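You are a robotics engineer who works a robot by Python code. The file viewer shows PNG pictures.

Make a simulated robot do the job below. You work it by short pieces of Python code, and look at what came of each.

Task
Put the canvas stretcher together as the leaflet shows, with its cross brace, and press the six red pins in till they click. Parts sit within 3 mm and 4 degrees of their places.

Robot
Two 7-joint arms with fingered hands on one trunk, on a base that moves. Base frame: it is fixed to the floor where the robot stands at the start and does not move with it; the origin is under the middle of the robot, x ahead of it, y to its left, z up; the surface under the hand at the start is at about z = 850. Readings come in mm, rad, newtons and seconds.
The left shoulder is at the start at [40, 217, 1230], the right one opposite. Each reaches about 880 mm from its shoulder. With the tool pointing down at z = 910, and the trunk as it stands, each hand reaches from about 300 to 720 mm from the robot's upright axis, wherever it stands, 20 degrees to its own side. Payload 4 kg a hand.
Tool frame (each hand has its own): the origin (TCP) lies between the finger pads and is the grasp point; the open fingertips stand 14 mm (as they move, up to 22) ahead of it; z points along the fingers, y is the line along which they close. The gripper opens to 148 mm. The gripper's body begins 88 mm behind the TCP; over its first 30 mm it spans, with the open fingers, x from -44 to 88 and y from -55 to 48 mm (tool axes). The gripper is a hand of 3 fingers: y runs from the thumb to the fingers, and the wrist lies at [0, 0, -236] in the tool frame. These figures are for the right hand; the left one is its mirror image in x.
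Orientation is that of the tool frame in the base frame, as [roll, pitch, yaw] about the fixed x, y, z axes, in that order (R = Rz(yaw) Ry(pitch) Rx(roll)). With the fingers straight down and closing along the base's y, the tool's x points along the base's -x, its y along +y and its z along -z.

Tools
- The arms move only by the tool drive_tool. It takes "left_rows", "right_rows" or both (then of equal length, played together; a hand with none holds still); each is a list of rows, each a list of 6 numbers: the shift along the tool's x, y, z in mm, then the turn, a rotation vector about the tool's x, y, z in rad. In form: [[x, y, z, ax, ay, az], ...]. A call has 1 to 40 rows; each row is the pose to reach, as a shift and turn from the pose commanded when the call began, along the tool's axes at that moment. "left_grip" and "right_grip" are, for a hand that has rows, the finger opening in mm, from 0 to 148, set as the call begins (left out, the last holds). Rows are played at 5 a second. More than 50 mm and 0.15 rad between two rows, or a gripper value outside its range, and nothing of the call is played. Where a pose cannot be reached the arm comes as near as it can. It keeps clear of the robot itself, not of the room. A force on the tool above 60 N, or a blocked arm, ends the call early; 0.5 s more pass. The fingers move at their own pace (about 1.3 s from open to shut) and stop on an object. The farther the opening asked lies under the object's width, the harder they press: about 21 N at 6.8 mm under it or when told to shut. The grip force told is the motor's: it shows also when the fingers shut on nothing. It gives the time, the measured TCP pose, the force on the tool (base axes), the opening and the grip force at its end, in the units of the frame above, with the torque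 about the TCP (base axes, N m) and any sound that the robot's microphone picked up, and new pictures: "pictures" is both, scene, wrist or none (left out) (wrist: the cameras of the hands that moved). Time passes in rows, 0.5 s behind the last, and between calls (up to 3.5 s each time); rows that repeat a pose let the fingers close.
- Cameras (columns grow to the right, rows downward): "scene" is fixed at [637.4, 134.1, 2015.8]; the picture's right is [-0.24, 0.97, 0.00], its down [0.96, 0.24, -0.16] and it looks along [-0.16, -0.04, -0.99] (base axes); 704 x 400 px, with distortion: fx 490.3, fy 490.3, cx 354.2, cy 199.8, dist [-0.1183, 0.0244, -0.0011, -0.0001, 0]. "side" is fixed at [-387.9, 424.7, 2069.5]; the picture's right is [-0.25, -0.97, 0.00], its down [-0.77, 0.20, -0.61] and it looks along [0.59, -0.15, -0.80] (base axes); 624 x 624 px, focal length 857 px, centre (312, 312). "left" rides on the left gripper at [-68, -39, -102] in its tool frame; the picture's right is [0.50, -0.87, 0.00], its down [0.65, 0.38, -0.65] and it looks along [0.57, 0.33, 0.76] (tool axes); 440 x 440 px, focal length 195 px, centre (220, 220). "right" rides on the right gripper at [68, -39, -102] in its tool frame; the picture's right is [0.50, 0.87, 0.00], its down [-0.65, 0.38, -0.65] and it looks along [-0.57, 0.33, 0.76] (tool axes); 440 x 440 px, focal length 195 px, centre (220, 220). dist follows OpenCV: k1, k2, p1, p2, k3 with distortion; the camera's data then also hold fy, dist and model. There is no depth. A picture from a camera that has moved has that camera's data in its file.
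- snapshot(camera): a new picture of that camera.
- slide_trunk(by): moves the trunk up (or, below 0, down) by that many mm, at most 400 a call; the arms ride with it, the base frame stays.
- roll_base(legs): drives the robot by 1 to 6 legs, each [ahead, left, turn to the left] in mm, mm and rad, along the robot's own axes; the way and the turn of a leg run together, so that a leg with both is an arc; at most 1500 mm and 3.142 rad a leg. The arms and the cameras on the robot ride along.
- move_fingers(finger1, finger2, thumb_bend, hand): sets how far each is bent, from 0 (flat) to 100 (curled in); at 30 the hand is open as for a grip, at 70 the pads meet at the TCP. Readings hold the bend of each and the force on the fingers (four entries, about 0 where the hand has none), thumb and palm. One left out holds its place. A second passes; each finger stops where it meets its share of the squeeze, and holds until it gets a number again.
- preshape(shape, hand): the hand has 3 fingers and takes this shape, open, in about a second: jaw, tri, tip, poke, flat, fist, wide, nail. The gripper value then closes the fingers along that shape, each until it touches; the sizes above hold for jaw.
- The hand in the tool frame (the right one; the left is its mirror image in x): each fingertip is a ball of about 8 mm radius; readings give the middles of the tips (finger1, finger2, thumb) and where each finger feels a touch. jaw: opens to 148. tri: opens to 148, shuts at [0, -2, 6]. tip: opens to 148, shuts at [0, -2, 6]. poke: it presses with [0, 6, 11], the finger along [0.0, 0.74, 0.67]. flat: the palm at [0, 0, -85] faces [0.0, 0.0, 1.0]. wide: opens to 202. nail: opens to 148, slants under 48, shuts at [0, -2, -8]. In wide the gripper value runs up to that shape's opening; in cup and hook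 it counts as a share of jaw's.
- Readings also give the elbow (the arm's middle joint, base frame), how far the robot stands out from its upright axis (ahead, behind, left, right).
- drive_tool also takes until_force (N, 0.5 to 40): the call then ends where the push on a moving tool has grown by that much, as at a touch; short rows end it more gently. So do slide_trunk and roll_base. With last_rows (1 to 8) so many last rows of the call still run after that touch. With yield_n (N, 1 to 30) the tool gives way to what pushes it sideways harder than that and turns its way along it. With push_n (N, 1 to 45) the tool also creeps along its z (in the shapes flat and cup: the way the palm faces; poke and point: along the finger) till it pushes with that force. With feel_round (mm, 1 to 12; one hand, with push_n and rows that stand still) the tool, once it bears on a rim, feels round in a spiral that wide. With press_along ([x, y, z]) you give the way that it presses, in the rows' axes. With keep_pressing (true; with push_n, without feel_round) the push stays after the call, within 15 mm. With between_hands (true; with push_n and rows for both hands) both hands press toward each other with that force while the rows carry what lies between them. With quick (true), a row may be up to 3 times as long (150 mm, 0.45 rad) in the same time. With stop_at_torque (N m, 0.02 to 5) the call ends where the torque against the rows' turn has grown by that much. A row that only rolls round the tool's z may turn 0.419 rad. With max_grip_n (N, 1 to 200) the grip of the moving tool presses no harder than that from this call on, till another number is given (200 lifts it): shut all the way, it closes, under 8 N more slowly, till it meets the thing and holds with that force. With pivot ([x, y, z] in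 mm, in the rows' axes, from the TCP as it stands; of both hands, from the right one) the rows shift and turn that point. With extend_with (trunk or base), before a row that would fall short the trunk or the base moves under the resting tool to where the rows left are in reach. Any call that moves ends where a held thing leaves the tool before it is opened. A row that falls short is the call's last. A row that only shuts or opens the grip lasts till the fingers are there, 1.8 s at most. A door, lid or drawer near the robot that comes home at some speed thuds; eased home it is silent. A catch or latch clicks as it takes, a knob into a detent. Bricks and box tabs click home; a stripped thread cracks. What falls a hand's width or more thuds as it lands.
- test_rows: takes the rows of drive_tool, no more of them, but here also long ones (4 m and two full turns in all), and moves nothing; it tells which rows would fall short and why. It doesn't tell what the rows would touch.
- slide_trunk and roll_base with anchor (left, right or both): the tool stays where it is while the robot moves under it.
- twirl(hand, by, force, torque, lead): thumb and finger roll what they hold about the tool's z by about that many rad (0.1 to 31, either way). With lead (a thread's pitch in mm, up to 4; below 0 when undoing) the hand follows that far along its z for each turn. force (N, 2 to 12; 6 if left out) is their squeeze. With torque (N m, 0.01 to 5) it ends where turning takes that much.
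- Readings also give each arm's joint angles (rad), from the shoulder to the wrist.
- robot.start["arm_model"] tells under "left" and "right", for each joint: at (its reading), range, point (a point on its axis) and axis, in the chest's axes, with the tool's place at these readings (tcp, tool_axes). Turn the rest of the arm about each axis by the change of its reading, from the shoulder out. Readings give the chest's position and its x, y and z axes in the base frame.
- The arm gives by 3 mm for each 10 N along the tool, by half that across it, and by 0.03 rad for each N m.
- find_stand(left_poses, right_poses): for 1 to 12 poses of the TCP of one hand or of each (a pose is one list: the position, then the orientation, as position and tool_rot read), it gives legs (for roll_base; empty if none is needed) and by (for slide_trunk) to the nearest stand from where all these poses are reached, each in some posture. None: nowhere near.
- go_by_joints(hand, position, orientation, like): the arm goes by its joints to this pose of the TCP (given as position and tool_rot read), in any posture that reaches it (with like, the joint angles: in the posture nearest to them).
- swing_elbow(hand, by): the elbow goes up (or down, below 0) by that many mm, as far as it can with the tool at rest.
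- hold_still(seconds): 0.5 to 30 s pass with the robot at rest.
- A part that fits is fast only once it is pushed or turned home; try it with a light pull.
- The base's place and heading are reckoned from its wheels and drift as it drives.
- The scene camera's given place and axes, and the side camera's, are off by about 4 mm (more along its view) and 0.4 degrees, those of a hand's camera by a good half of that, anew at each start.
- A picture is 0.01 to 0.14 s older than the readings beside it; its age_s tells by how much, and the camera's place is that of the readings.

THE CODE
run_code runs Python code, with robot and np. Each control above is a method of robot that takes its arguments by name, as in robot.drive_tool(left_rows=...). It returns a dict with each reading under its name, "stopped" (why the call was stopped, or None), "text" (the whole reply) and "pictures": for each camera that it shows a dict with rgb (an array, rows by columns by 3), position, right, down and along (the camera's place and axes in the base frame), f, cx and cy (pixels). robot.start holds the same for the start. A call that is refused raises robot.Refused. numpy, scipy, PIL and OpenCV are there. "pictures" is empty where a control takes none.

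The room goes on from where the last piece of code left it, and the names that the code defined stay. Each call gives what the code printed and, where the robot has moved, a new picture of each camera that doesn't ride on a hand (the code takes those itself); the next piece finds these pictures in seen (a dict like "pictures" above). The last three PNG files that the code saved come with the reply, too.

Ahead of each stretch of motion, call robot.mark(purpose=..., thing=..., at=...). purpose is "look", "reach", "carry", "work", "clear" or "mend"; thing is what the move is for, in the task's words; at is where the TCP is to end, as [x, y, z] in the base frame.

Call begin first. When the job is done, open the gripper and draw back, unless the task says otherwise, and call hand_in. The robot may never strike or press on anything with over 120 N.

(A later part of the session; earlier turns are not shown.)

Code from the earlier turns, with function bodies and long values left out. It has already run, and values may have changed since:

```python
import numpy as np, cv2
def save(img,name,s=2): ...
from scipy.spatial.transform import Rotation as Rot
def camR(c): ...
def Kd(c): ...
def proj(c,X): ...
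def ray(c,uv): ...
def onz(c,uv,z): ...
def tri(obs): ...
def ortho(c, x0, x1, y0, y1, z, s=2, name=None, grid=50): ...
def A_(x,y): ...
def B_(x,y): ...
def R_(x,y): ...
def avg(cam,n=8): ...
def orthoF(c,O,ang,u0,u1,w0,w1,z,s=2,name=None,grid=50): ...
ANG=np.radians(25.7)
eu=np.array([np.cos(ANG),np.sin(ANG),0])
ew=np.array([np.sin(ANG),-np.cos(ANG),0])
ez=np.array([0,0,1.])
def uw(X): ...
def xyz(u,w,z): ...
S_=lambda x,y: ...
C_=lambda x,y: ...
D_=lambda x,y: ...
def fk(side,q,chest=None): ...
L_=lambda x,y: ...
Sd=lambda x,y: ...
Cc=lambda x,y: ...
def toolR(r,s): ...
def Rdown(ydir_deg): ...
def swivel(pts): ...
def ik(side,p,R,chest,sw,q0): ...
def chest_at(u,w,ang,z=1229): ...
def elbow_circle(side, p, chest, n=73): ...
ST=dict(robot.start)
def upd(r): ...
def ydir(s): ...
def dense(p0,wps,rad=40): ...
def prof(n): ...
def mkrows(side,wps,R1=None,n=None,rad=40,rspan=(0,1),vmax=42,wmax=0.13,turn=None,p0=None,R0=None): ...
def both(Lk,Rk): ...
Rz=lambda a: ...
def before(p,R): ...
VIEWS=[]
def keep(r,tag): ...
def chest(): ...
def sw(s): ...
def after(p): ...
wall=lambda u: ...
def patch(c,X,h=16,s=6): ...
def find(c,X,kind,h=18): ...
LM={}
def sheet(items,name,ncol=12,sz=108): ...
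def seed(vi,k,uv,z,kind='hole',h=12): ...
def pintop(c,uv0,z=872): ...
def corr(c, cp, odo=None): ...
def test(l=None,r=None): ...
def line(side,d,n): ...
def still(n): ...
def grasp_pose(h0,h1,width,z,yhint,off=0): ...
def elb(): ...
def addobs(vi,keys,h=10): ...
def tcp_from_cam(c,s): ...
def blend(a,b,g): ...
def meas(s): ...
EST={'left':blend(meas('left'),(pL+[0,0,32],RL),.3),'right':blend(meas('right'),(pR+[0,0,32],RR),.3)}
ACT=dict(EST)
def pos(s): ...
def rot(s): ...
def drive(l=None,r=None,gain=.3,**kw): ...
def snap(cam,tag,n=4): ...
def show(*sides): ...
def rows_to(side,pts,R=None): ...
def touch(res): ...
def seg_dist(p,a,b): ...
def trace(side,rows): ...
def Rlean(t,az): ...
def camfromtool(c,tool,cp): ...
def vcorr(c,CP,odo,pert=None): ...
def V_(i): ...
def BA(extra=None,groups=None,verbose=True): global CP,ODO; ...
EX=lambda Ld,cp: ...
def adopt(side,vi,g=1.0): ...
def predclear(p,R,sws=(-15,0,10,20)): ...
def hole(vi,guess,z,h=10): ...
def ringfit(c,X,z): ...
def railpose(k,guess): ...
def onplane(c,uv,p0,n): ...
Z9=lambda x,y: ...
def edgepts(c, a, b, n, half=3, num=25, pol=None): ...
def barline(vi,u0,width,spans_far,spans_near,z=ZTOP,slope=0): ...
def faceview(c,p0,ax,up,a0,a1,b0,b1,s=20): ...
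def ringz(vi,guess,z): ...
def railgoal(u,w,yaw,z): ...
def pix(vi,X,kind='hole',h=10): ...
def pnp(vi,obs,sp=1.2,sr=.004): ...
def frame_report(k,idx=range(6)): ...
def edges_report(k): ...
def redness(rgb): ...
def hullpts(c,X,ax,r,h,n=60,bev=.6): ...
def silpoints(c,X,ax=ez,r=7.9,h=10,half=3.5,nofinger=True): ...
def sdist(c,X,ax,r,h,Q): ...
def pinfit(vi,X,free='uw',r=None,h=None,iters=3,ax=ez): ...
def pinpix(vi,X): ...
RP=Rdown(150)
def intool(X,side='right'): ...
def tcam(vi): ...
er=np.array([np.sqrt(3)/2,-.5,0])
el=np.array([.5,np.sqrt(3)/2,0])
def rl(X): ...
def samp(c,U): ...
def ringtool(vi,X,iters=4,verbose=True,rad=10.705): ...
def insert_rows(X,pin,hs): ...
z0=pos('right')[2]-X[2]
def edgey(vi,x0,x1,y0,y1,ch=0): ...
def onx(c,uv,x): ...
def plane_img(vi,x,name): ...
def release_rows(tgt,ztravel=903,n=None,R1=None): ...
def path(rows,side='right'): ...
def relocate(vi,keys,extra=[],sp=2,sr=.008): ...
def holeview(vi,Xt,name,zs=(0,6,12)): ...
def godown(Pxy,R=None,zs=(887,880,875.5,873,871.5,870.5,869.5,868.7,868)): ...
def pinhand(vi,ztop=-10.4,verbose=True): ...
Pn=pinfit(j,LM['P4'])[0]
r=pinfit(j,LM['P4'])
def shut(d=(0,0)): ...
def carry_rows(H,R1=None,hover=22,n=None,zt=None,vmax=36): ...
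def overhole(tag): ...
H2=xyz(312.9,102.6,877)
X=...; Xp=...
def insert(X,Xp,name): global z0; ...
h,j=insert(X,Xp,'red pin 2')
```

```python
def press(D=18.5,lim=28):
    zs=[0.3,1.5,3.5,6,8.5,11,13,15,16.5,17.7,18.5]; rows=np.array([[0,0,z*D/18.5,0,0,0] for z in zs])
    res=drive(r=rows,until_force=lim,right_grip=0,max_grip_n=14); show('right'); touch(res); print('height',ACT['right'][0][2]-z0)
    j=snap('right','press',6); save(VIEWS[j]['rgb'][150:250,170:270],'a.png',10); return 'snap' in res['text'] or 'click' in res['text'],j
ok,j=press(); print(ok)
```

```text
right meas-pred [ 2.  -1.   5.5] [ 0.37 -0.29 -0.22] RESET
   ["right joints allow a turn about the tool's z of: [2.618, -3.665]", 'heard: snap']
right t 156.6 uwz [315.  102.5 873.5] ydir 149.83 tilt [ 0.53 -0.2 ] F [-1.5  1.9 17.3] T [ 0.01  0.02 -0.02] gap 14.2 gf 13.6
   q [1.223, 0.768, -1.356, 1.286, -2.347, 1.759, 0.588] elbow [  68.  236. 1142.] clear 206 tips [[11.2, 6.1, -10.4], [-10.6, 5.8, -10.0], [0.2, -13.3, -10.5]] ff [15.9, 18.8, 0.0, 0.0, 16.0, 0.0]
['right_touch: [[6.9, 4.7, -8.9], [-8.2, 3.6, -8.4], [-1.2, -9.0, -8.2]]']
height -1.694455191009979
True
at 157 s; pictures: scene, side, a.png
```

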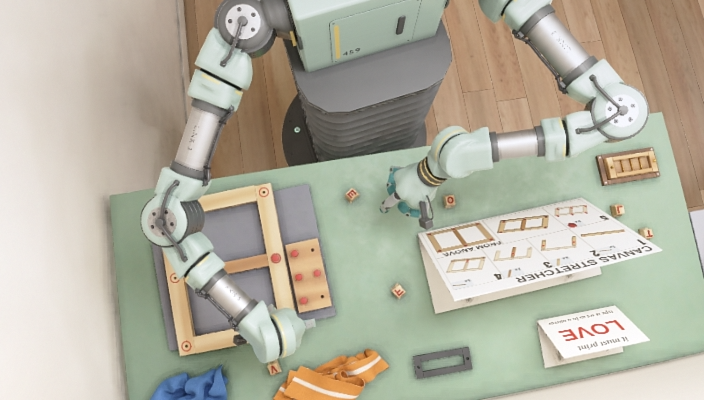

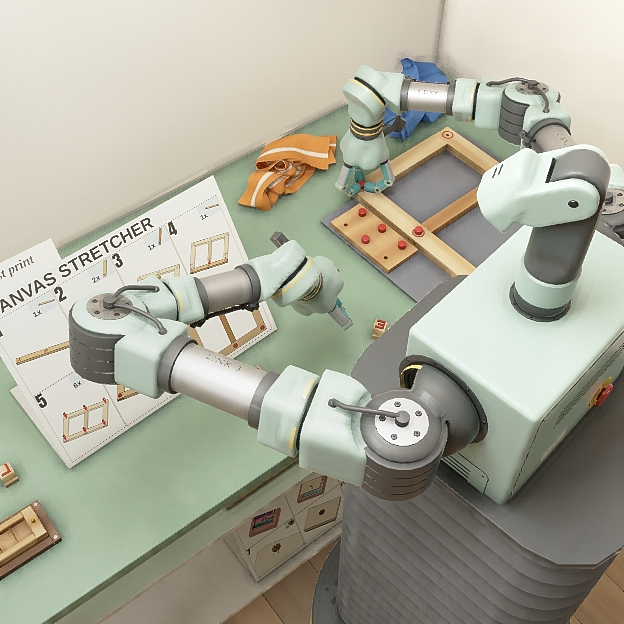

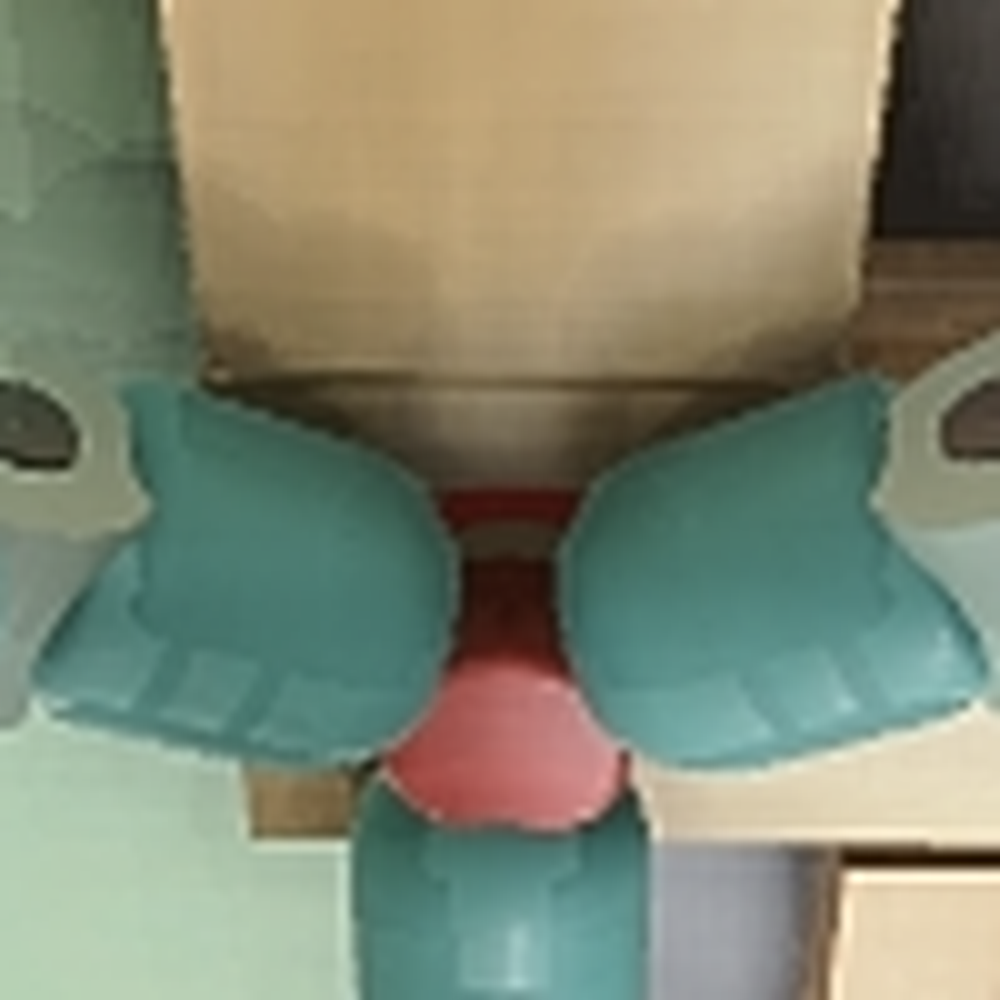

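```python
p,R=EST['right']; EST['right']=(p-(2*eu-1*ew+5.5*ez),Rot.from_rotvec(np.radians([-.37,.29,.22])).as_matrix()@R)
def release_rows(tgt,ztravel=903,n=None,R1=None,vmax=40):
    R1=RP if R1 is None else R1
    pa=ACT['right'][0]; p0,R0=EST['right']
    pu=np.r_[p0[:2]*.6+pa[:2]*.4,pa[2]+0.3]
    first=np.array([np.r_[R0.T@(pu-p0),0,0,0],np.r_[R0.T@(pu+ez*.7-p0),0,0,0]])
    pu=pu+ez*.7
    wps=[np.r_[pu[:2],ztravel+3],np.r_[tgt[:2],ztravel+3],tgt]
    r2=mkrows('right',wps,R1=R1,p0=pu,rad=12,n=n,vmax=vmax,rspan=(.15,1)); r2[:,:3]+=R0.T@(pu-p0)
    return np.r_[first,r2]
def press(D=18.5,lim=28,comp=(-1.2,.6)):
    zs=np.array([0.3,1.5,3.5,6,8.5,11,13,15,16.5,17.7,18.5]); p0,R0=EST['right']; c_=R0.T@(comp[0]*eu+comp[1]*ew)
    rows=np.array([np.r_[c_[:2]*np.clip((z-2)/12,0,1),z*D/18.5,0,0,0] for z in zs])
    res=drive(r=rows,until_force=lim,right_grip=0,max_grip_n=14); show('right'); touch(res); print('height',ACT['right'][0][2]-z0)
    if res['stopped'] is None: EST['right']=(p0+R0@rows[-1,:3],R0)
    j=snap('right','press',6); save(VIEWS[j]['rgb'][150:250,170:270],'a.png',10); return 'snap' in res['text'] or 'click' in res['text'],j
tgt=np.r_[LM['P2'][:2],895]
rows=release_rows(tgt,n=9); print(path(rows))
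if test(r=rows):
    robot.mark(purpose='reach',thing='red pin 3',at=[float(x) for x in tgt[:2]]+[870.])
    res=drive(r=rows,right_grip=20); show('right')
    j=snap('right','over P2',6); print(j); save(VIEWS[j]['rgb'],'a.png',2.5)
    relocate(j,['P1','P3','P5','P2'],sr=.003); adopt('right',j); show('right')
    for k in ['P1','P3','P5','P2']:
        r=pinfit(j,LM[k]); print(k,uw(r[0]).round(2),uw(LM[k]).round(2),round(r[3],2),r[4])
    k=snap('scene','after pin2',6); edges_report(k); frame_report(k,[0,5])
```

```text
[[313.9 102.9 873.8]
 [313.9 102.9 874.5]
 [313.9 102.9 882.1]
 [312.6 101.8 901.4]
 [295.5  87.7 906. ]
 [277.2  72.7 906. ]
 [258.9  57.7 906. ]
 [240.6  42.6 906. ]
 [222.4  27.6 906. ]
 [208.2  16.  902.3]
 [207.9  15.7 895. ]]
every row is in reach
   right meas-pred [ 1.6 -0.6  1.2] [ 0.06 -0.18 -0.04] 
   ["right joints allow a turn about the tool's z of: [2.269, -4.363]"]
right t 159.3 uwz [208.4  15.6 895.4] ydir 149.99 tilt [0.06 0.01] F [-0.4  0.  -0.2] T [-0.   -0.01  0.  ] gap 19.4 gf 0.2
   q [1.199, 0.817, -1.368, 1.852, -2.454, 1.906, 1.021] elbow [  52.  251. 1144.] clear 190 tips [[15.5, 8.7, -7.3], [-15.3, 9.1, -7.7], [-0.1, -18.6, -7.2]] ff [0.0, 0.0, 0.0, 0.0, 0.0, 0.1]
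100
pnp 100 [1.09 0.05 0.97] [ 0.1  -0.05  0.3 ] [[0.0, -0.6], [0.1, 0.1], [0.2, 0.2], [-0.5, 0.4]]
pnp 100 [1.08 0.06 1.  ] [ 0.11 -0.04  0.3 ] [[0.0, -0.5], [0.1, -0.0], [0.2, 0.2], [-0.5, 0.5]]
right t 159.3 uwz [209.5  15.6 896.3] ydir 150.29 tilt [ 0.15 -0.08] F [-0.4  0.  -0.2] T [-0.   -0.01  0.  ] gap 19.4 gf 0.2
   q [1.199, 0.817, -1.368, 1.852, -2.454, 1.906, 1.021] elbow [  52.  251. 1144.] clear 190 tips [[15.5, 8.7, -7.3], [-15.3, 9.1, -7.7], [-0.1, -18.6, -7.2]] ff [0.0, 0.0, 0.0, 0.0, 0.0, 0.1]
P1 [153.09  59.09 880.56] [153.19  59.39 880.56] 0.29 48
P3 [208.24  58.88 880.56] [208.16  58.89 880.56] 0.49 48
P5 [263.35  58.41 880.56] [263.26  58.29 880.56] 0.19 48
P2 [207.59  16.14 880.56] [207.92  15.74 880.56] 0.32 44
near [[-25.9, 12.2], [-24.17, 14.08]] rail ends [-23.35, nan]
far [[294.04, 332.49], [293.82, 332.05]] rail ends [332.79, 331.4]
0 [ -4.08 102.99] 10.6 | 5 [311.85 344.81] 10.54 |
at 159 s; pictures: scene, side, a.png
```

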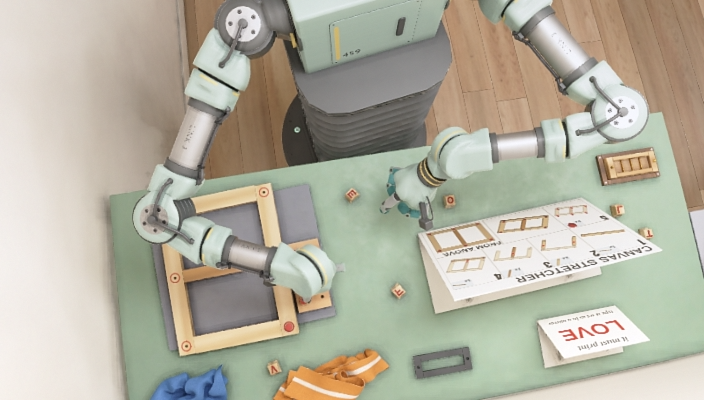

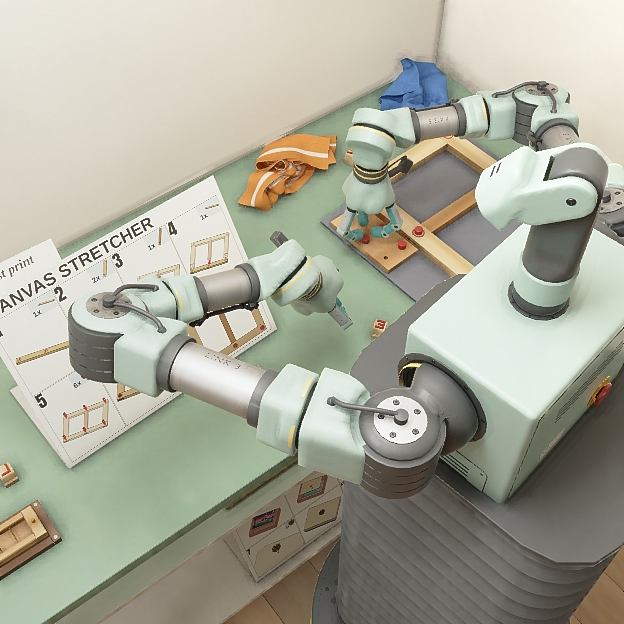

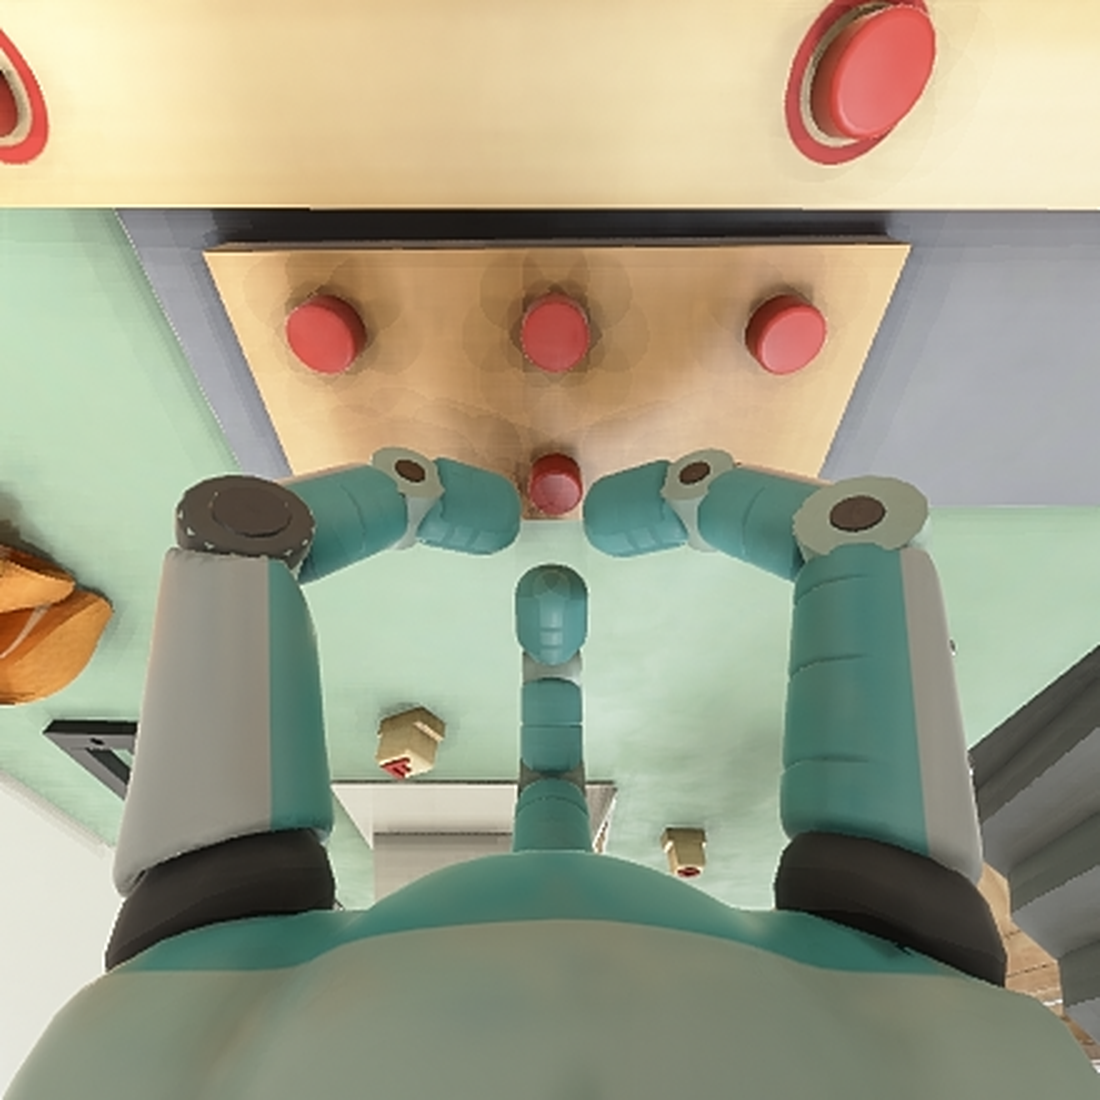

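```python
Pn=(pinfit(j,LM['P2'])[0]+LM['P2'])/2
godown(Pn)
j=snap('right','on P2',4); Xp=pinhand(j); save(VIEWS[j]['rgb'][170:270,170:270],'a.png',8)
c=V_(k)
for g in [(314,102.8),(154.7,102.8),(152.7,344.7),(-6.6,345.1)]:
    Y,rad=ringfit(c,xyz(*g,877),877); print(g,uw(Y).round(2),round(rad,2))
orthoF(V_(k),[440,-27],ANG,-60,360,-60,400,877,s=2.2,name='b.png',grid=50)
```

```text
right meas-pred [-1.6 -0.9  1. ] [ 0.12 -0.02 -0.03] RESET
   ["right joints allow a turn about the tool's z of: [2.269, -4.363]", "stopped in row 9 (right hand): the force on the tool changed by as much as was asked; the commanded pose now lies on the row's line, as far along as the tool got"]
right t 162.0 uwz [206.1  15.1 869. ] ydir 149.97 tilt [ 0.07 -0.1 ] F [-0.4  0.   1.2] T [-0.01 -0.    0.  ] gap 20.6 gf 0.2
   q [1.143, 0.812, -1.372, 1.831, -2.475, 1.854, 1.035] elbow [  49.  252. 1127.] clear 190 tips [[15.5, 8.7, -7.3], [-14.8, 9.6, -7.3], [-0.1, -18.6, -7.2]] ff [0.5, 0.4, 0.0, 0.0, 0.5, 0.1]
['right_touch: [[15.5, 9.6, -1.6], -, [-0.3, -17.3, -1.1]]']
pin x 216.04 near 213.01 far 230.44 rl [ -0.76  -1.98 -10.2 ] dia 14.6
(314, 102.8) [315.42 104.2  877.  ] 11.81
(154.7, 102.8) [165.16  87.9  877.  ] 11.0
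(152.7, 344.7) [152.8  344.84 877.  ] 10.73
(-6.6, 345.1) [ -6.16 346.37 877.  ] 11.31
at 162 s; pictures: scene, side, a.png, b.png
```

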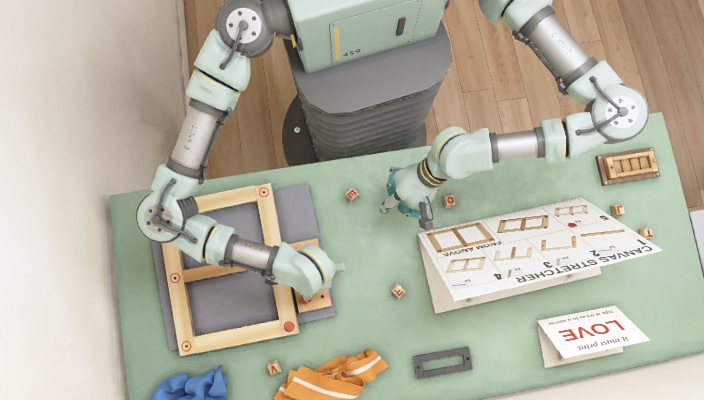

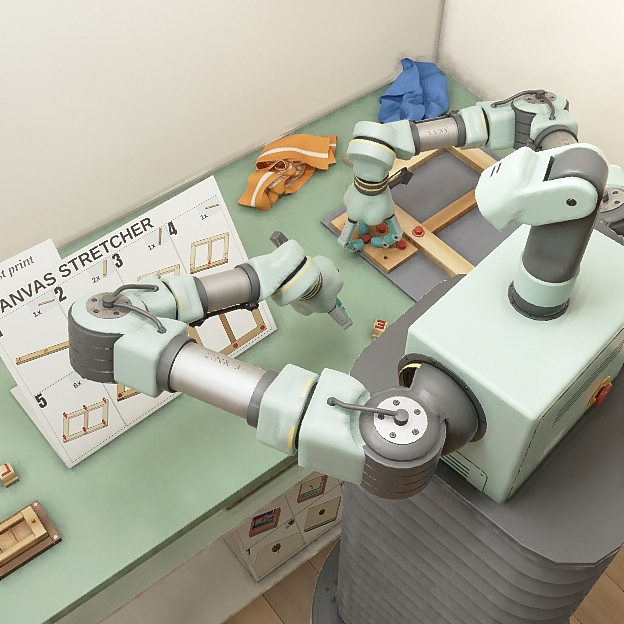

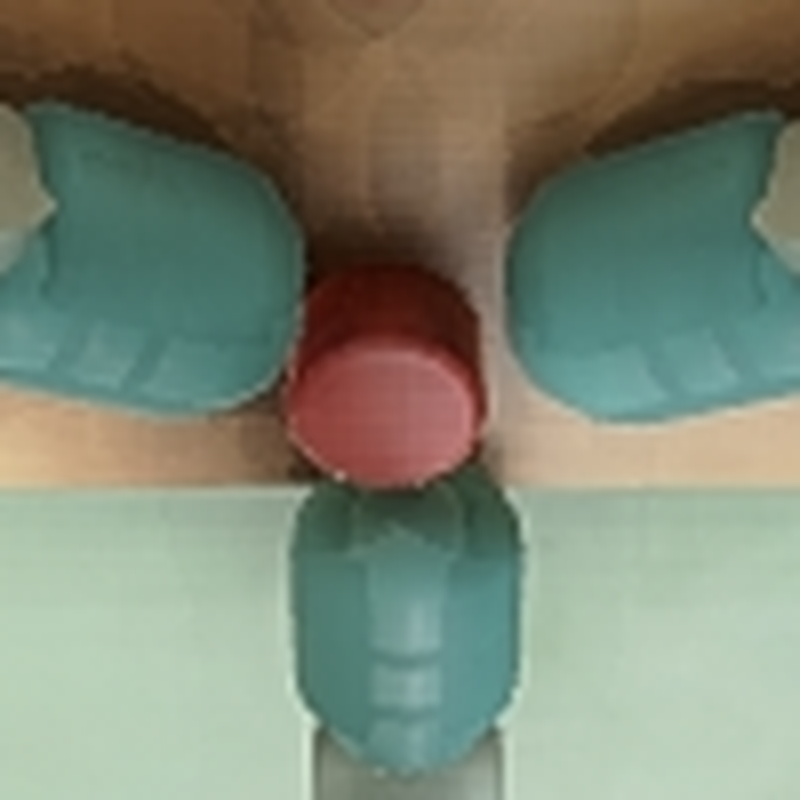

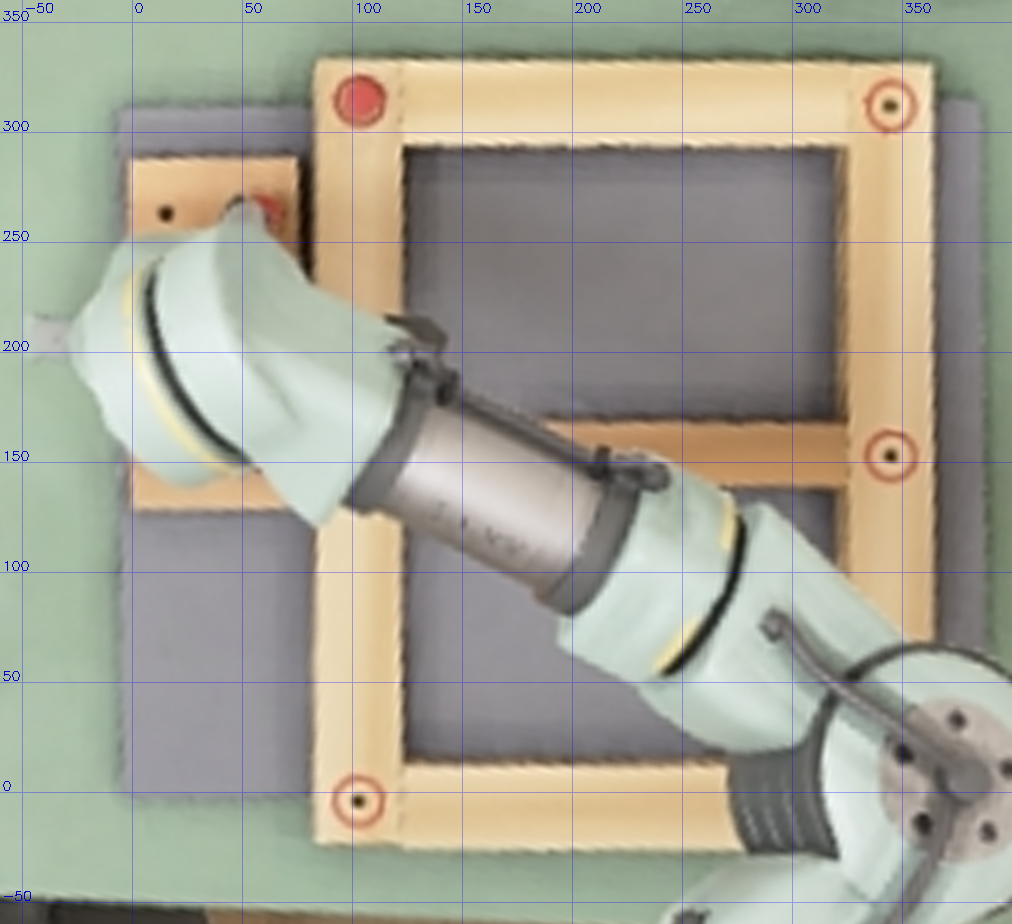

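```python
H0=xyz(-4.1,103.0,877)
d=er*(-.4)+el*(-.9)
if shut(d):
    rows=carry_rows(H0,vmax=40); print(path(rows)); print(predclear(H0+ez*22,RP))
    if test(r=rows):
        robot.mark(purpose='carry',thing='red pin 3',at=[float(x) for x in H0[:2]]+[885.])
        res=drive(r=rows); show('right'); touch(res)
        j,Xp,X=overhole('over H0'); save(VIEWS[j]['rgb'],'b.png',2.5)
```

```text
right meas-pred [-0.2  1.  -0.2] [ 0.01 -0.02  0.01] RESET
   ["right joints allow a turn about the tool's z of: [2.269, -4.363]"]
right t 163.1 uwz [206.8  15.7 868.8] ydir 149.98 tilt [ 0.09 -0.11] F [ 0.4 -0.1  1.5] T [ 0.02 -0.01  0.02] gap 13.2 gf 6.1
   q [1.143, 0.81, -1.372, 1.829, -2.475, 1.852, 1.035] elbow [  49.  250. 1127.] clear 192 tips [[10.8, 6.1, -9.0], [-12.2, 7.2, -9.2], [-0.6, -14.4, -9.3]] ff [4.5, 5.2, 0.1, 0.0, 5.2, 0.1]
['right_touch: [[6.6, 4.0, -8.9], [-7.8, 4.8, -8.4], [-1.3, -8.8, -7.9]]']
[[206.8  15.7 872.3]
 [206.8  15.7 878.3]
 [206.8  15.7 886.3]
 [205.9  16.  899.7]
 [176.   28.4 903. ]
 [141.   42.9 903. ]
 [106.1  57.4 903. ]
 [ 71.2  71.8 903. ]
 [ 36.2  86.3 903. ]
 [  5.5  99.  903. ]
 [ -4.1 103.  899. ]]
[(-15, 86, np.float64(11.5)), (0, 70, np.float64(11.5)), (10, 69, np.float64(11.5)), (20, 77, np.float64(11.5))]
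right hand would fall short: row 10, 11 (row 10: joint 4 at its end (1 is at the shoulder); short by 16.0 mm and 0.0 rad; the last pose is in reach with the trunk moved by 50.0 mm; with extend_with the robot looks for a place from which the rows are in reach)
right fingertips at the last pose, as now bent (base frame): [[474.0, -132.0, 907.0], [475.0, -109.0, 907.0], [495.0, -123.0, 907.0]]
at 163 s; pictures: scene, side
```

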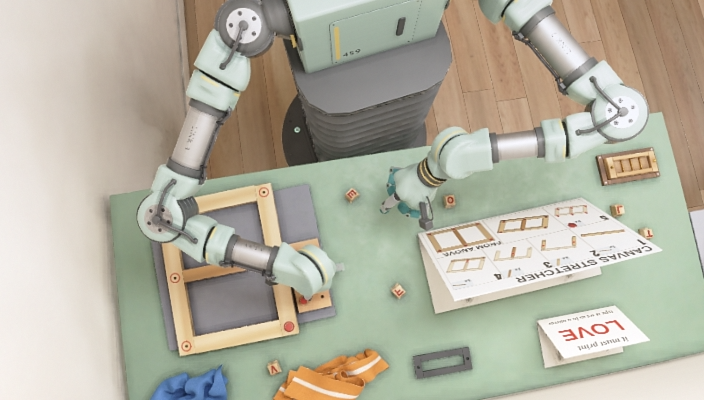

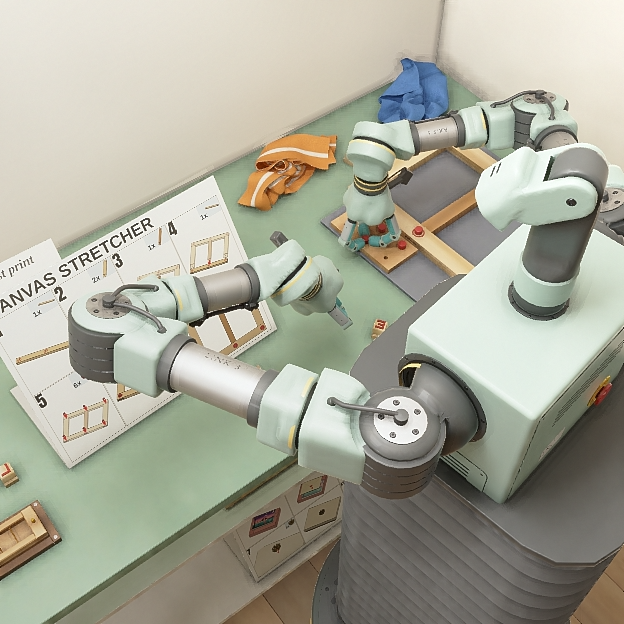

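```python
am=robot.start['arm_model']['right']; print(am)
print(ST['chest position'], ST['trunk travel left (down, up)'])
def pose(X,R): return [float(x) for x in X]+[float(x) for x in Rot.from_matrix(R).as_euler('xyz')]
for nm,g in [('h0',(-6,103)),('h3',(-6.6,345)),('h4',(153,345)),('h5',(312,345))]:
    print(nm,robot.find_stand(right_poses=[pose(xyz(*g,z),RP) for z in (903,863)])['text'])
```

```text
{'at': [1.87012, 0.59673, -1.65213, 1.98601, -1.91463, 1.88321, 2.34502], 'range': [[-1.15192, 2.96706], [-0.40143, 2.56563], [-2.56563, 2.56563], [0.03491, 2.51327], [-2.86234, 2.86234], [-2.86234, 2.86234], [-3.00197, 3.00197]], 'point': [[34.2, -147.2, 0.9], [34.2, -217.3, 0.9], [120.7, -278.9, 28.0], [339.2, -397.8, 93.9], [384.8, -316.1, 100.3], [421.3, -130.8, 97.2], [421.7, -130.7, 42.2]], 'axis': [[0.0, -1.0, -0.0006], [0.2995, 0.0006, -0.9541], [0.7892, -0.5621, 0.2473], [-0.2549, 0.0666, 0.9647], [0.1928, 0.9811, -0.0168], [-0.6017, 0.6194, -0.5043], [0.0083, 0.0013, -1.0]], 'slides': [False, False, False, False, False, False, False], 'tcp': [423.2, -130.5, -138.5], 'tool_axes': [[-1.0, -0.0006, -0.0083], [-0.0006, 1.0, 0.0013], [0.0083, 0.0013, -1.0]]}
[109.2, 11.6, 1233.5] [-406.0, 100.0]
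h0 legs: []
by: 100.0
h3 legs: []
by: 0.0
h4 legs: []
by: 0.0
h5 legs: [[-75.0, -225.0, 0.0], [0.0, 0.0, 0.524]]
by: -100.0
at 163 s; pictures: scene, side
```

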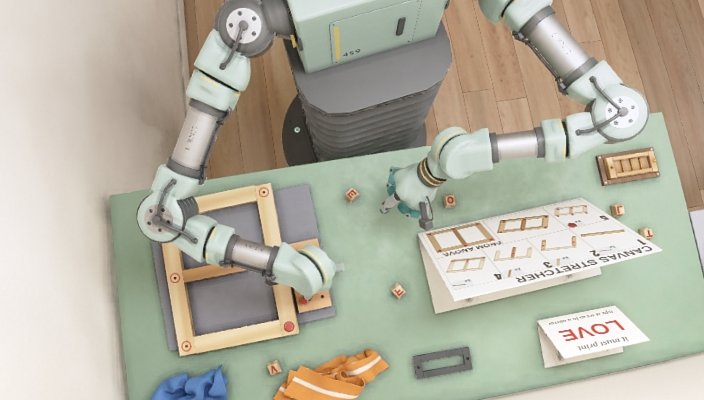

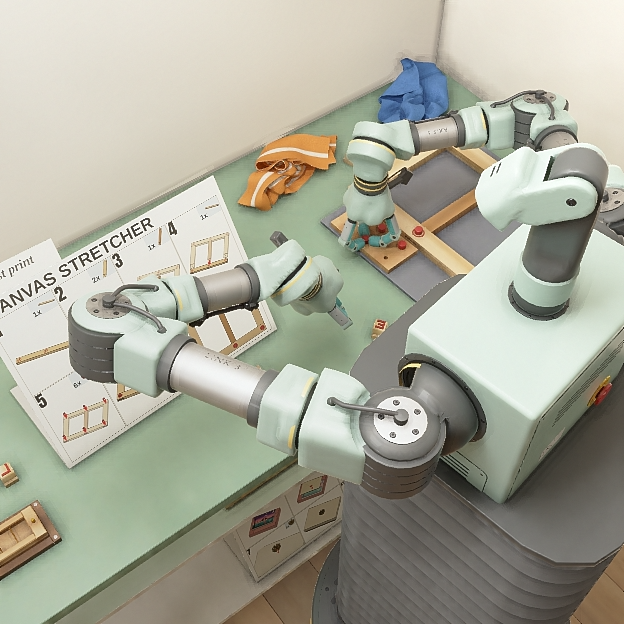

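```python
q_,e_,pts_=ik('right',pos('right'),RP,chest(),0,np.array(ST['right_joint angles'])); 
for sw in (-15,0,10,20,30):
    q_,e_,pts_=ik('right',pos('right'),RP,chest(),sw,np.array(ST['right_joint angles'])); print(sw,q_.round(2),uw(pts_[3]).round())
print(ST['right_joint angles'],uw(ST['right_elbow']).round())
for nm,g in [('h0',(-6,103)),('h3',(-6.6,345)),('h4',(153,345)),('h5',(312,345))]:
    for dz in (-100,-50,0,50,70,90):
        o=[]
        for z in (901,872):
            for sw in (0,15):
                q_,e_,pts_=ik('right',xyz(*g,z-dz),RP,chest(),sw,np.array(ST['right_joint angles'])); E=uw(pts_[3]); o.append((round(float(q_[3]),2),round(float(e_),1),round(wall(E[0])-68-E[1])))
        print(nm,dz,o)
for g in [(312,345),(153,345),(-6.6,345)]:
    test(r=rows_to('right',[pos('right')+ez*34,xyz(*g,903),xyz(*g,863)],RP))
```

```text
-15 [ 1.02  0.77 -1.18  1.8  -2.62  2.02  0.9 ] [  43.  242. 1095.]
0 [ 1.26  0.8  -1.55  1.8  -2.35  1.72  1.11] [  60.  249. 1151.]
10 [ 1.43  0.79 -1.8   1.8  -2.19  1.52  1.23] [  71.  245. 1189.]
20 [ 1.59  0.75 -2.04  1.8  -2.04  1.33  1.32] [  82.  234. 1226.]
30 [ 1.72  0.69 -2.25  1.8  -1.9   1.15  1.39] [  91.  217. 1260.]
[1.143, 0.81, -1.372, 1.829, -2.475, 1.852, 1.035] [  49.  250. 1127.]
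h0 -100 [(2.51, 25.5, 65), (2.51, 25.5, 74), (2.51, 24.5, 65), (2.51, 24.5, 73)]
h0 -50 [(2.51, 22.5, 66), (2.51, 22.5, 72), (2.51, 17.8, 68), (2.51, 17.8, 72)]
h0 0 [(2.51, 13.1, 69), (2.51, 13.1, 72), (2.51, 4.7, 72), (2.51, 4.7, 73)]
h0 50 [(2.5, 0.0, 75), (2.5, 0.0, 74), (2.44, 0.0, 79), (2.44, 0.0, 77)]
h0 70 [(2.46, 0.0, 78), (2.46, 0.0, 76), (2.39, 0.0, 83), (2.39, 0.0, 80)]
h0 90 [(2.41, 0.0, 81), (2.41, 0.0, 79), (2.34, 0.3, 86), (2.34, 0.0, 84)]
h3 -100 [(2.1, 0.0, 30), (2.1, 0.0, 36), (2.1, 0.0, 31), (2.1, 0.0, 32)]
h3 -50 [(2.09, 0.0, 32), (2.09, 0.0, 31), (2.07, 0.0, 34), (2.07, 0.0, 29)]
h3 0 [(2.05, 0.0, 36), (2.05, 0.0, 29), (2.02, 0.0, 40), (2.02, 0.0, 29)]
h3 50 [(1.99, 0.0, 44), (1.99, 0.0, 31), (1.95, 2.1, 44), (1.94, 0.0, 33)]
h3 70 [(1.96, 0.0, 47), (1.96, 0.0, 32), (1.91, 4.1, 33), (1.91, 1.2, 32)]
h3 90 [(1.93, 3.8, 37), (1.92, 0.3, 34), (1.87, 4.1, 31), (1.87, 2.1, 31)]
h4 -100 [(1.63, 0.0, 48), (1.63, 0.4, 51), (1.62, 0.0, 48), (1.62, 0.1, 52)]
h4 -50 [(1.62, 0.0, 49), (1.62, 0.0, 51), (1.6, 0.0, 51), (1.6, 0.0, 52)]
h4 0 [(1.58, 0.0, 53), (1.58, 0.0, 53), (1.55, 0.0, 57), (1.55, 0.0, 55)]
h4 50 [(1.52, 0.0, 61), (1.52, 0.0, 57), (1.47, 0.0, 66), (1.47, 0.0, 62)]
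h4 70 [(1.49, 0.0, 65), (1.49, 0.0, 60), (1.43, 0.0, 71), (1.43, 0.0, 66)]
h4 90 [(1.45, 0.0, 69), (1.45, 0.0, 64), (1.39, 0.0, 76), (1.39, 0.0, 70)]
h5 -100 [(0.76, 0.0, 152), (0.76, 0.0, 155), (0.75, 0.0, 153), (0.75, 0.0, 155)]
h5 -50 [(0.74, 0.0, 155), (0.74, 0.0, 157), (0.7, 0.0, 160), (0.7, 0.0, 161)]
h5 0 [(0.66, 0.0, 165), (0.66, 0.0, 166), (0.59, 0.0, 176), (0.59, 0.0, 176)]
h5 50 [(0.51, 0.0, 187), (0.51, 0.0, 187), (0.28, 0.0, 219), (0.28, 0.0, 219)]
h5 70 [(0.39, 0.0, 204), (0.39, 0.0, 204), (0.19, 3.4, 234), (0.19, 3.4, 234)]
h5 90 [(0.19, 1.6, 233), (0.19, 1.6, 233), (0.19, 7.6, 236), (0.19, 7.6, 235)]
every row is in reach
every row is in reach
every row is in reach
at 163 s; pictures: scene, side
```

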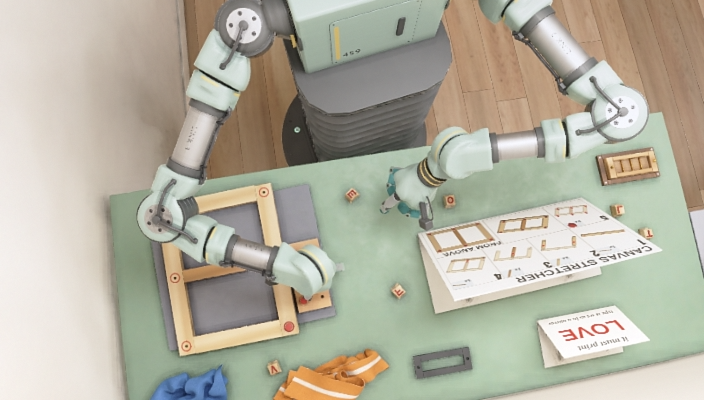

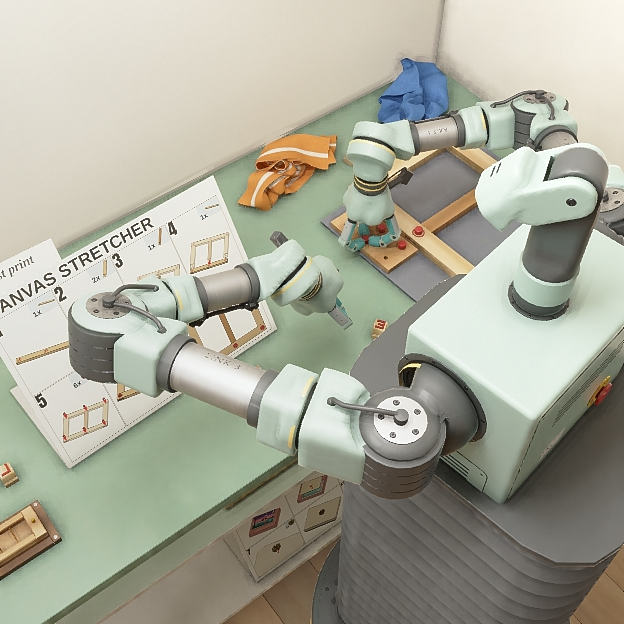

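```python
def trunk(by):
    c0=np.array(ST['chest position']); res=upd(robot.slide_trunk(by=by)); print(res['stopped'],np.array(ST['chest position'])-c0,[x for x in res['text'].split('\n') if 'heard' in x or 'stopped' in x])
    for s in ('left','right'):
        p,R=EST[s]; m=meas(s); pred=(p+ez*by,R); print('  ',s,(np.array([eu,ew,ez])@(m[0]-pred[0])).round(1)); EST[s]=ACT[s]=blend(pred,m,.6)
robot.mark(purpose='carry',thing='red pin 3',at=[float(x) for x in H0[:2]]+[885.])
trunk(85); show('right')
if min(np.array(ST['right_finger forces'])[[0,1,4]])>2.5:
    rows=mkrows('right',[np.r_[H0[:2],908],np.r_[H0[:2],899]],R1=RP,rad=8,vmax=40); print(path(rows))
    if test(r=rows):
        res=drive(r=rows); show('right'); touch(res)
        j,Xp,X=overhole('over H0'); save(VIEWS[j]['rgb'],'b.png',2.5)
```

```text
None [ 0.3  0.  86. ] []
   left [0.1 0.8 0.1]
   right [ 0.8 -0.5 -1.3]
right t 164.9 uwz [207.3  15.4 953. ] ydir 150.00 tilt [ 0.12 -0.08] F [ 0.9 -0.   0.3] T [-0.02 -0.03  0.02] gap 13.2 gf 6.0
   q [1.141, 0.808, -1.372, 1.827, -2.477, 1.852, 1.035] elbow [  50.  250. 1210.] clear 192 tips [[10.8, 6.1, -9.0], [-12.2, 7.2, -9.2], [-0.6, -14.4, -9.3]] ff [4.1, 4.6, 0.0, 0.0, 4.5, 0.0]
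[[195.2  20.4 950.4]
 [165.3  32.7 944.1]
 [131.7  46.7 936.9]
 [ 98.   60.7 929.7]
 [ 64.3  74.6 922.6]
 [ 30.6  88.6 915.4]
 [  1.  100.9 909. ]
 [ -4.1 103.  899. ]]
every row is in reach
   right meas-pred [-0.8  0.4  1.1] [0.17 0.2  0.  ] 
   ["right joints allow a turn about the tool's z of: [1.92, -4.887]"]
right t 167.3 uwz [ -4.3 103.1 899.3] ydir 150.00 tilt [-0.03 -0.07] F [ 0.  -0.5  0.7] T [-0.01 -0.    0.04] gap 13.1 gf 6.5
   q [0.719, 1.251, -1.414, 2.433, -2.73, 1.618, 1.379] elbow [ -95.  356. 1215.] clear 79 tips [[10.8, 6.1, -9.0], [-12.2, 7.2, -9.2], [-0.6, -14.4, -9.3]] ff [4.0, 4.6, 0.1, 0.0, 4.4, 0.0]
['right_touch: [[6.4, 3.9, -9.4], [-7.1, 3.9, -9.3], [-1.1, -8.0, -8.9]]']
pin x 219.42 near 213.86 far 230.49 rl [ -1.11   0.15 -10.2 ] dia 13.98
ring rl [-1.12 -0.44 24.52] rh 3.33 n 35 72 rms 0.15 uwz [ -3.9  101.96 874.82]
at 167 s; pictures: scene, side, a.png, b.png
```

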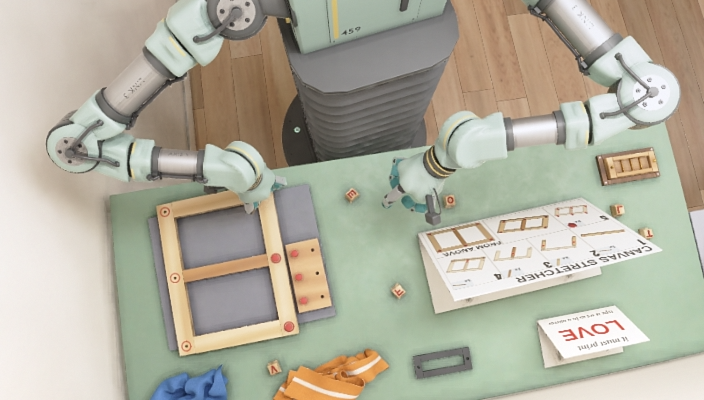

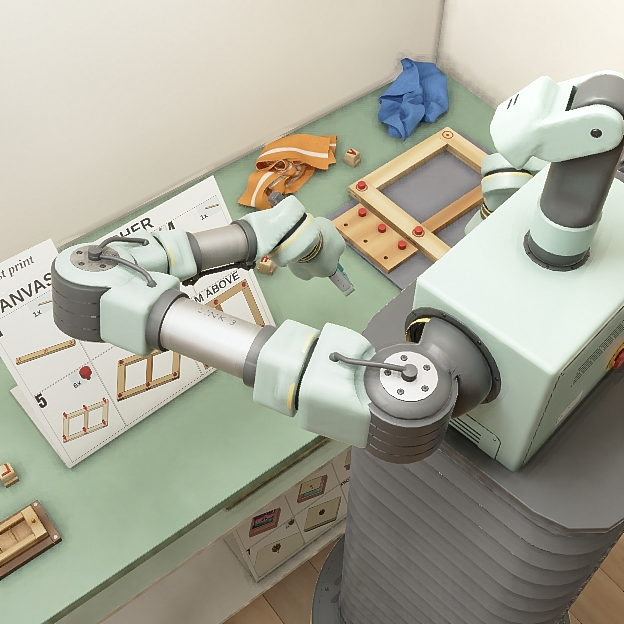

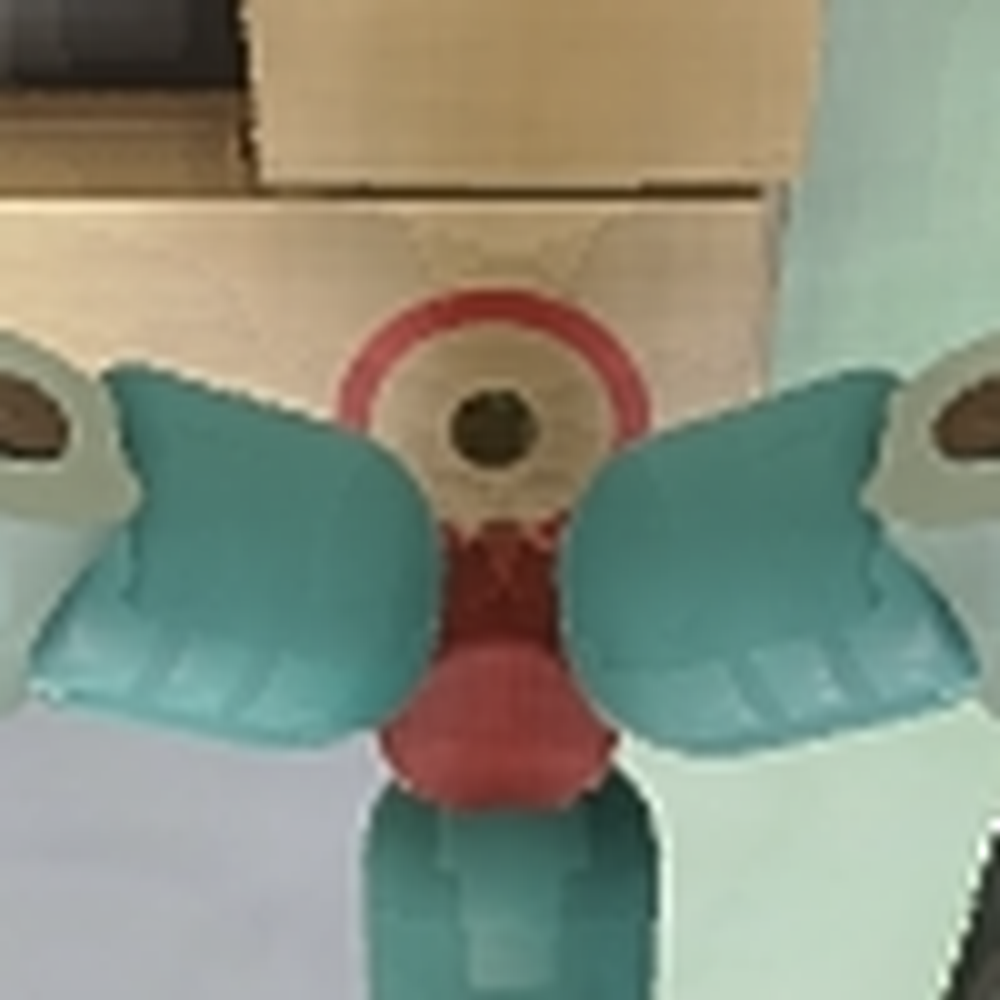

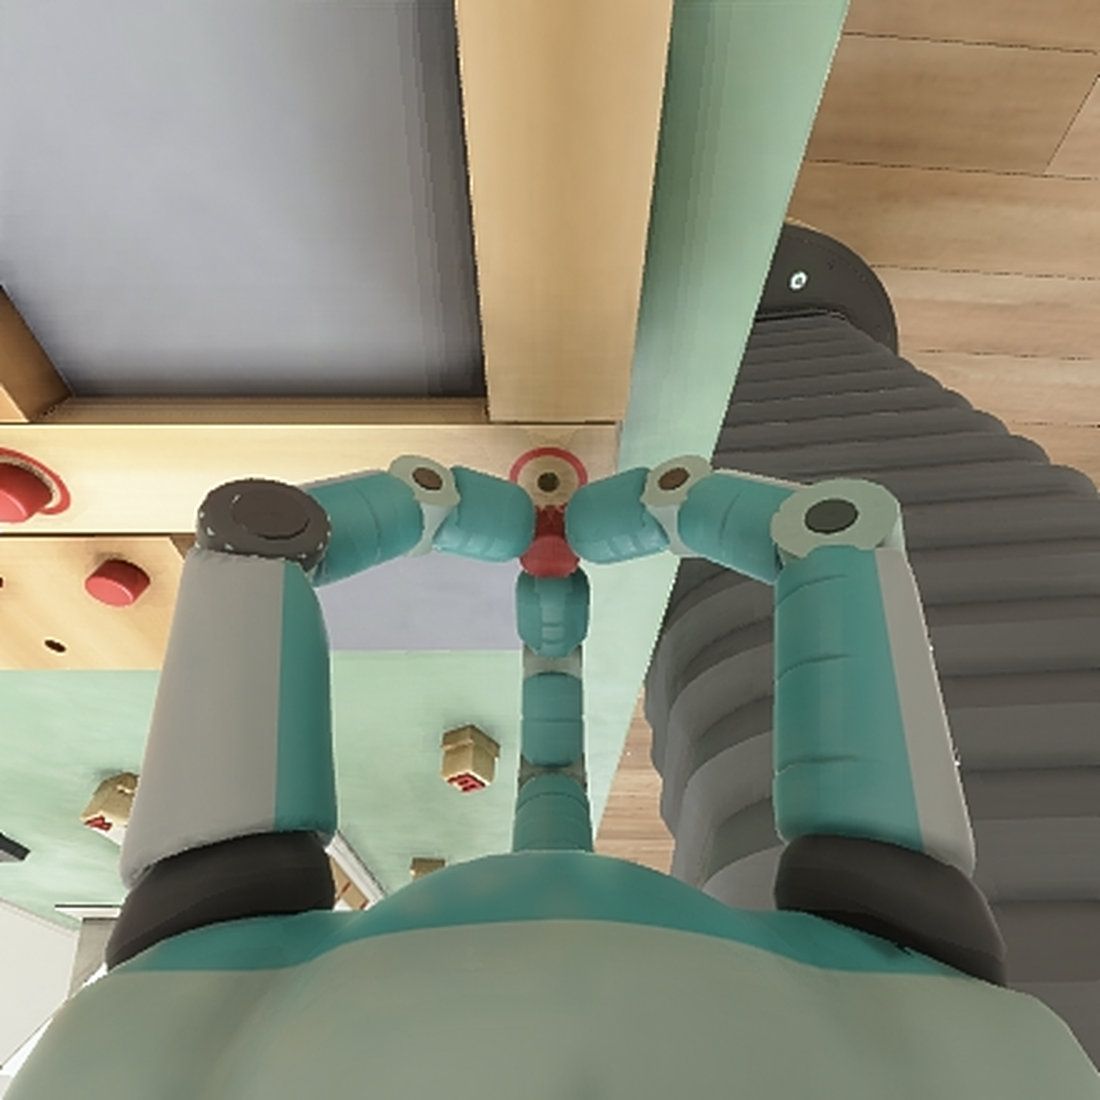

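```python
def edge1(c,A,B,d,num=10,half=3,pol=0):
    """edge points (tool plane), strongest colour step along d"""
    out=[]; t=np.arange(-half,half+.01,.1)
    for s_ in np.linspace(0,1,num):
        P=A+(B-A)*s_; f=samp(c,proj(c,P+t[:,None]*d)); a=f[:6].mean(0); b=f[-6:].mean(0); al=(f-a)@(b-a)/((b-a)@(b-a)); k=np.where((al[:-1]<.5)&(al[1:]>=.5))[0]
        if len(k): k=k[np.argmin(abs(t[k]))]; out.append(P+d*(t[k]+.1*(.5-al[k])/(al[k+1]-al[k])))
    return np.array(out)
def stile_off(vi,z,l0=0,r0=22,r1=40):
    c,_,_=tcam(vi); Z=np.array([0,0,z]); o=[]
    for sg in (-1,1):
        E=edge1(c,Z+er*r0+el*(l0+sg*19.1),Z+er*r1+el*(l0+sg*19.1),el*sg); o.append(np.median(E@el))
    return np.round(o,2),round(np.mean(o),2),round(o[1]-o[0],2)
print(stile_off(j,X[2],2.3),stile_off(j,X[2],2.3,60,100),rl(X))
pin=er*(-.9)+el*.15
robot.mark(purpose='work',thing='red pin 3',at=[float(x) for x in H0[:2]]+[875.])
rows=insert_rows(X,pin,[19,14.5,12.5,10.5,8.5,7,6.3]); z0=pos('right')[2]-X[2]
res=drive(r=rows,until_force=4); show('right'); print('height',ACT['right'][0][2]-z0)
j=snap('right','in H0',6); save(VIEWS[j]['rgb'][150:250,170:270],'a.png',10); pinhand(j); print(stile_off(j,6.3,2.8))
```

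```text
code97:6: RuntimeWarning: invalid value encountered in divide
  P=A+(B-A)*s_; f=samp(c,proj(c,P+t[:,None]*d)); a=f[:6].mean(0); b=f[-6:].mean(0); al=(f-a)@(b-a)/((b-a)@(b-a)); k=np.where((al[:-1]<.5)&(al[1:]>=.5))[0]
(array([-16.66,  21.42]), np.float64(2.38), np.float64(38.08)) (array([-16.47,  21.63]), np.float64(2.58), np.float64(38.1)) [-1.12 -0.44 24.52]
   right meas-pred [-1.3  0.   2. ] [ 0.06  0.1  -0.11] 
   ["right joints allow a turn about the tool's z of: [1.92, -4.887]"]
right t 168.9 uwz [ -4.1 102.9 881.7] ydir 149.97 tilt [-0.05 -0.1 ] F [-0.   0.3  2.3] T [-0.03  0.03  0.01] gap 12.6 gf 6.5
   q [0.686, 1.229, -1.424, 2.391, -2.754, 1.583, 1.388] elbow [ -93.  355. 1206.] clear 81 tips [[10.8, 6.1, -9.0], [-12.5, 7.4, -8.9], [-0.6, -14.4, -9.3]] ff [4.5, 5.0, 0.0, 0.0, 4.9, 0.1]
height 6.909123406235267
pin x 219.19 near 214.14 far 230.63 rl [ -1.28  -0.   -10.2 ] dia 13.89
(array([-16.15,  21.39]), np.float64(2.62), np.float64(37.54))
at 169 s; pictures: scene, side, a.png
```

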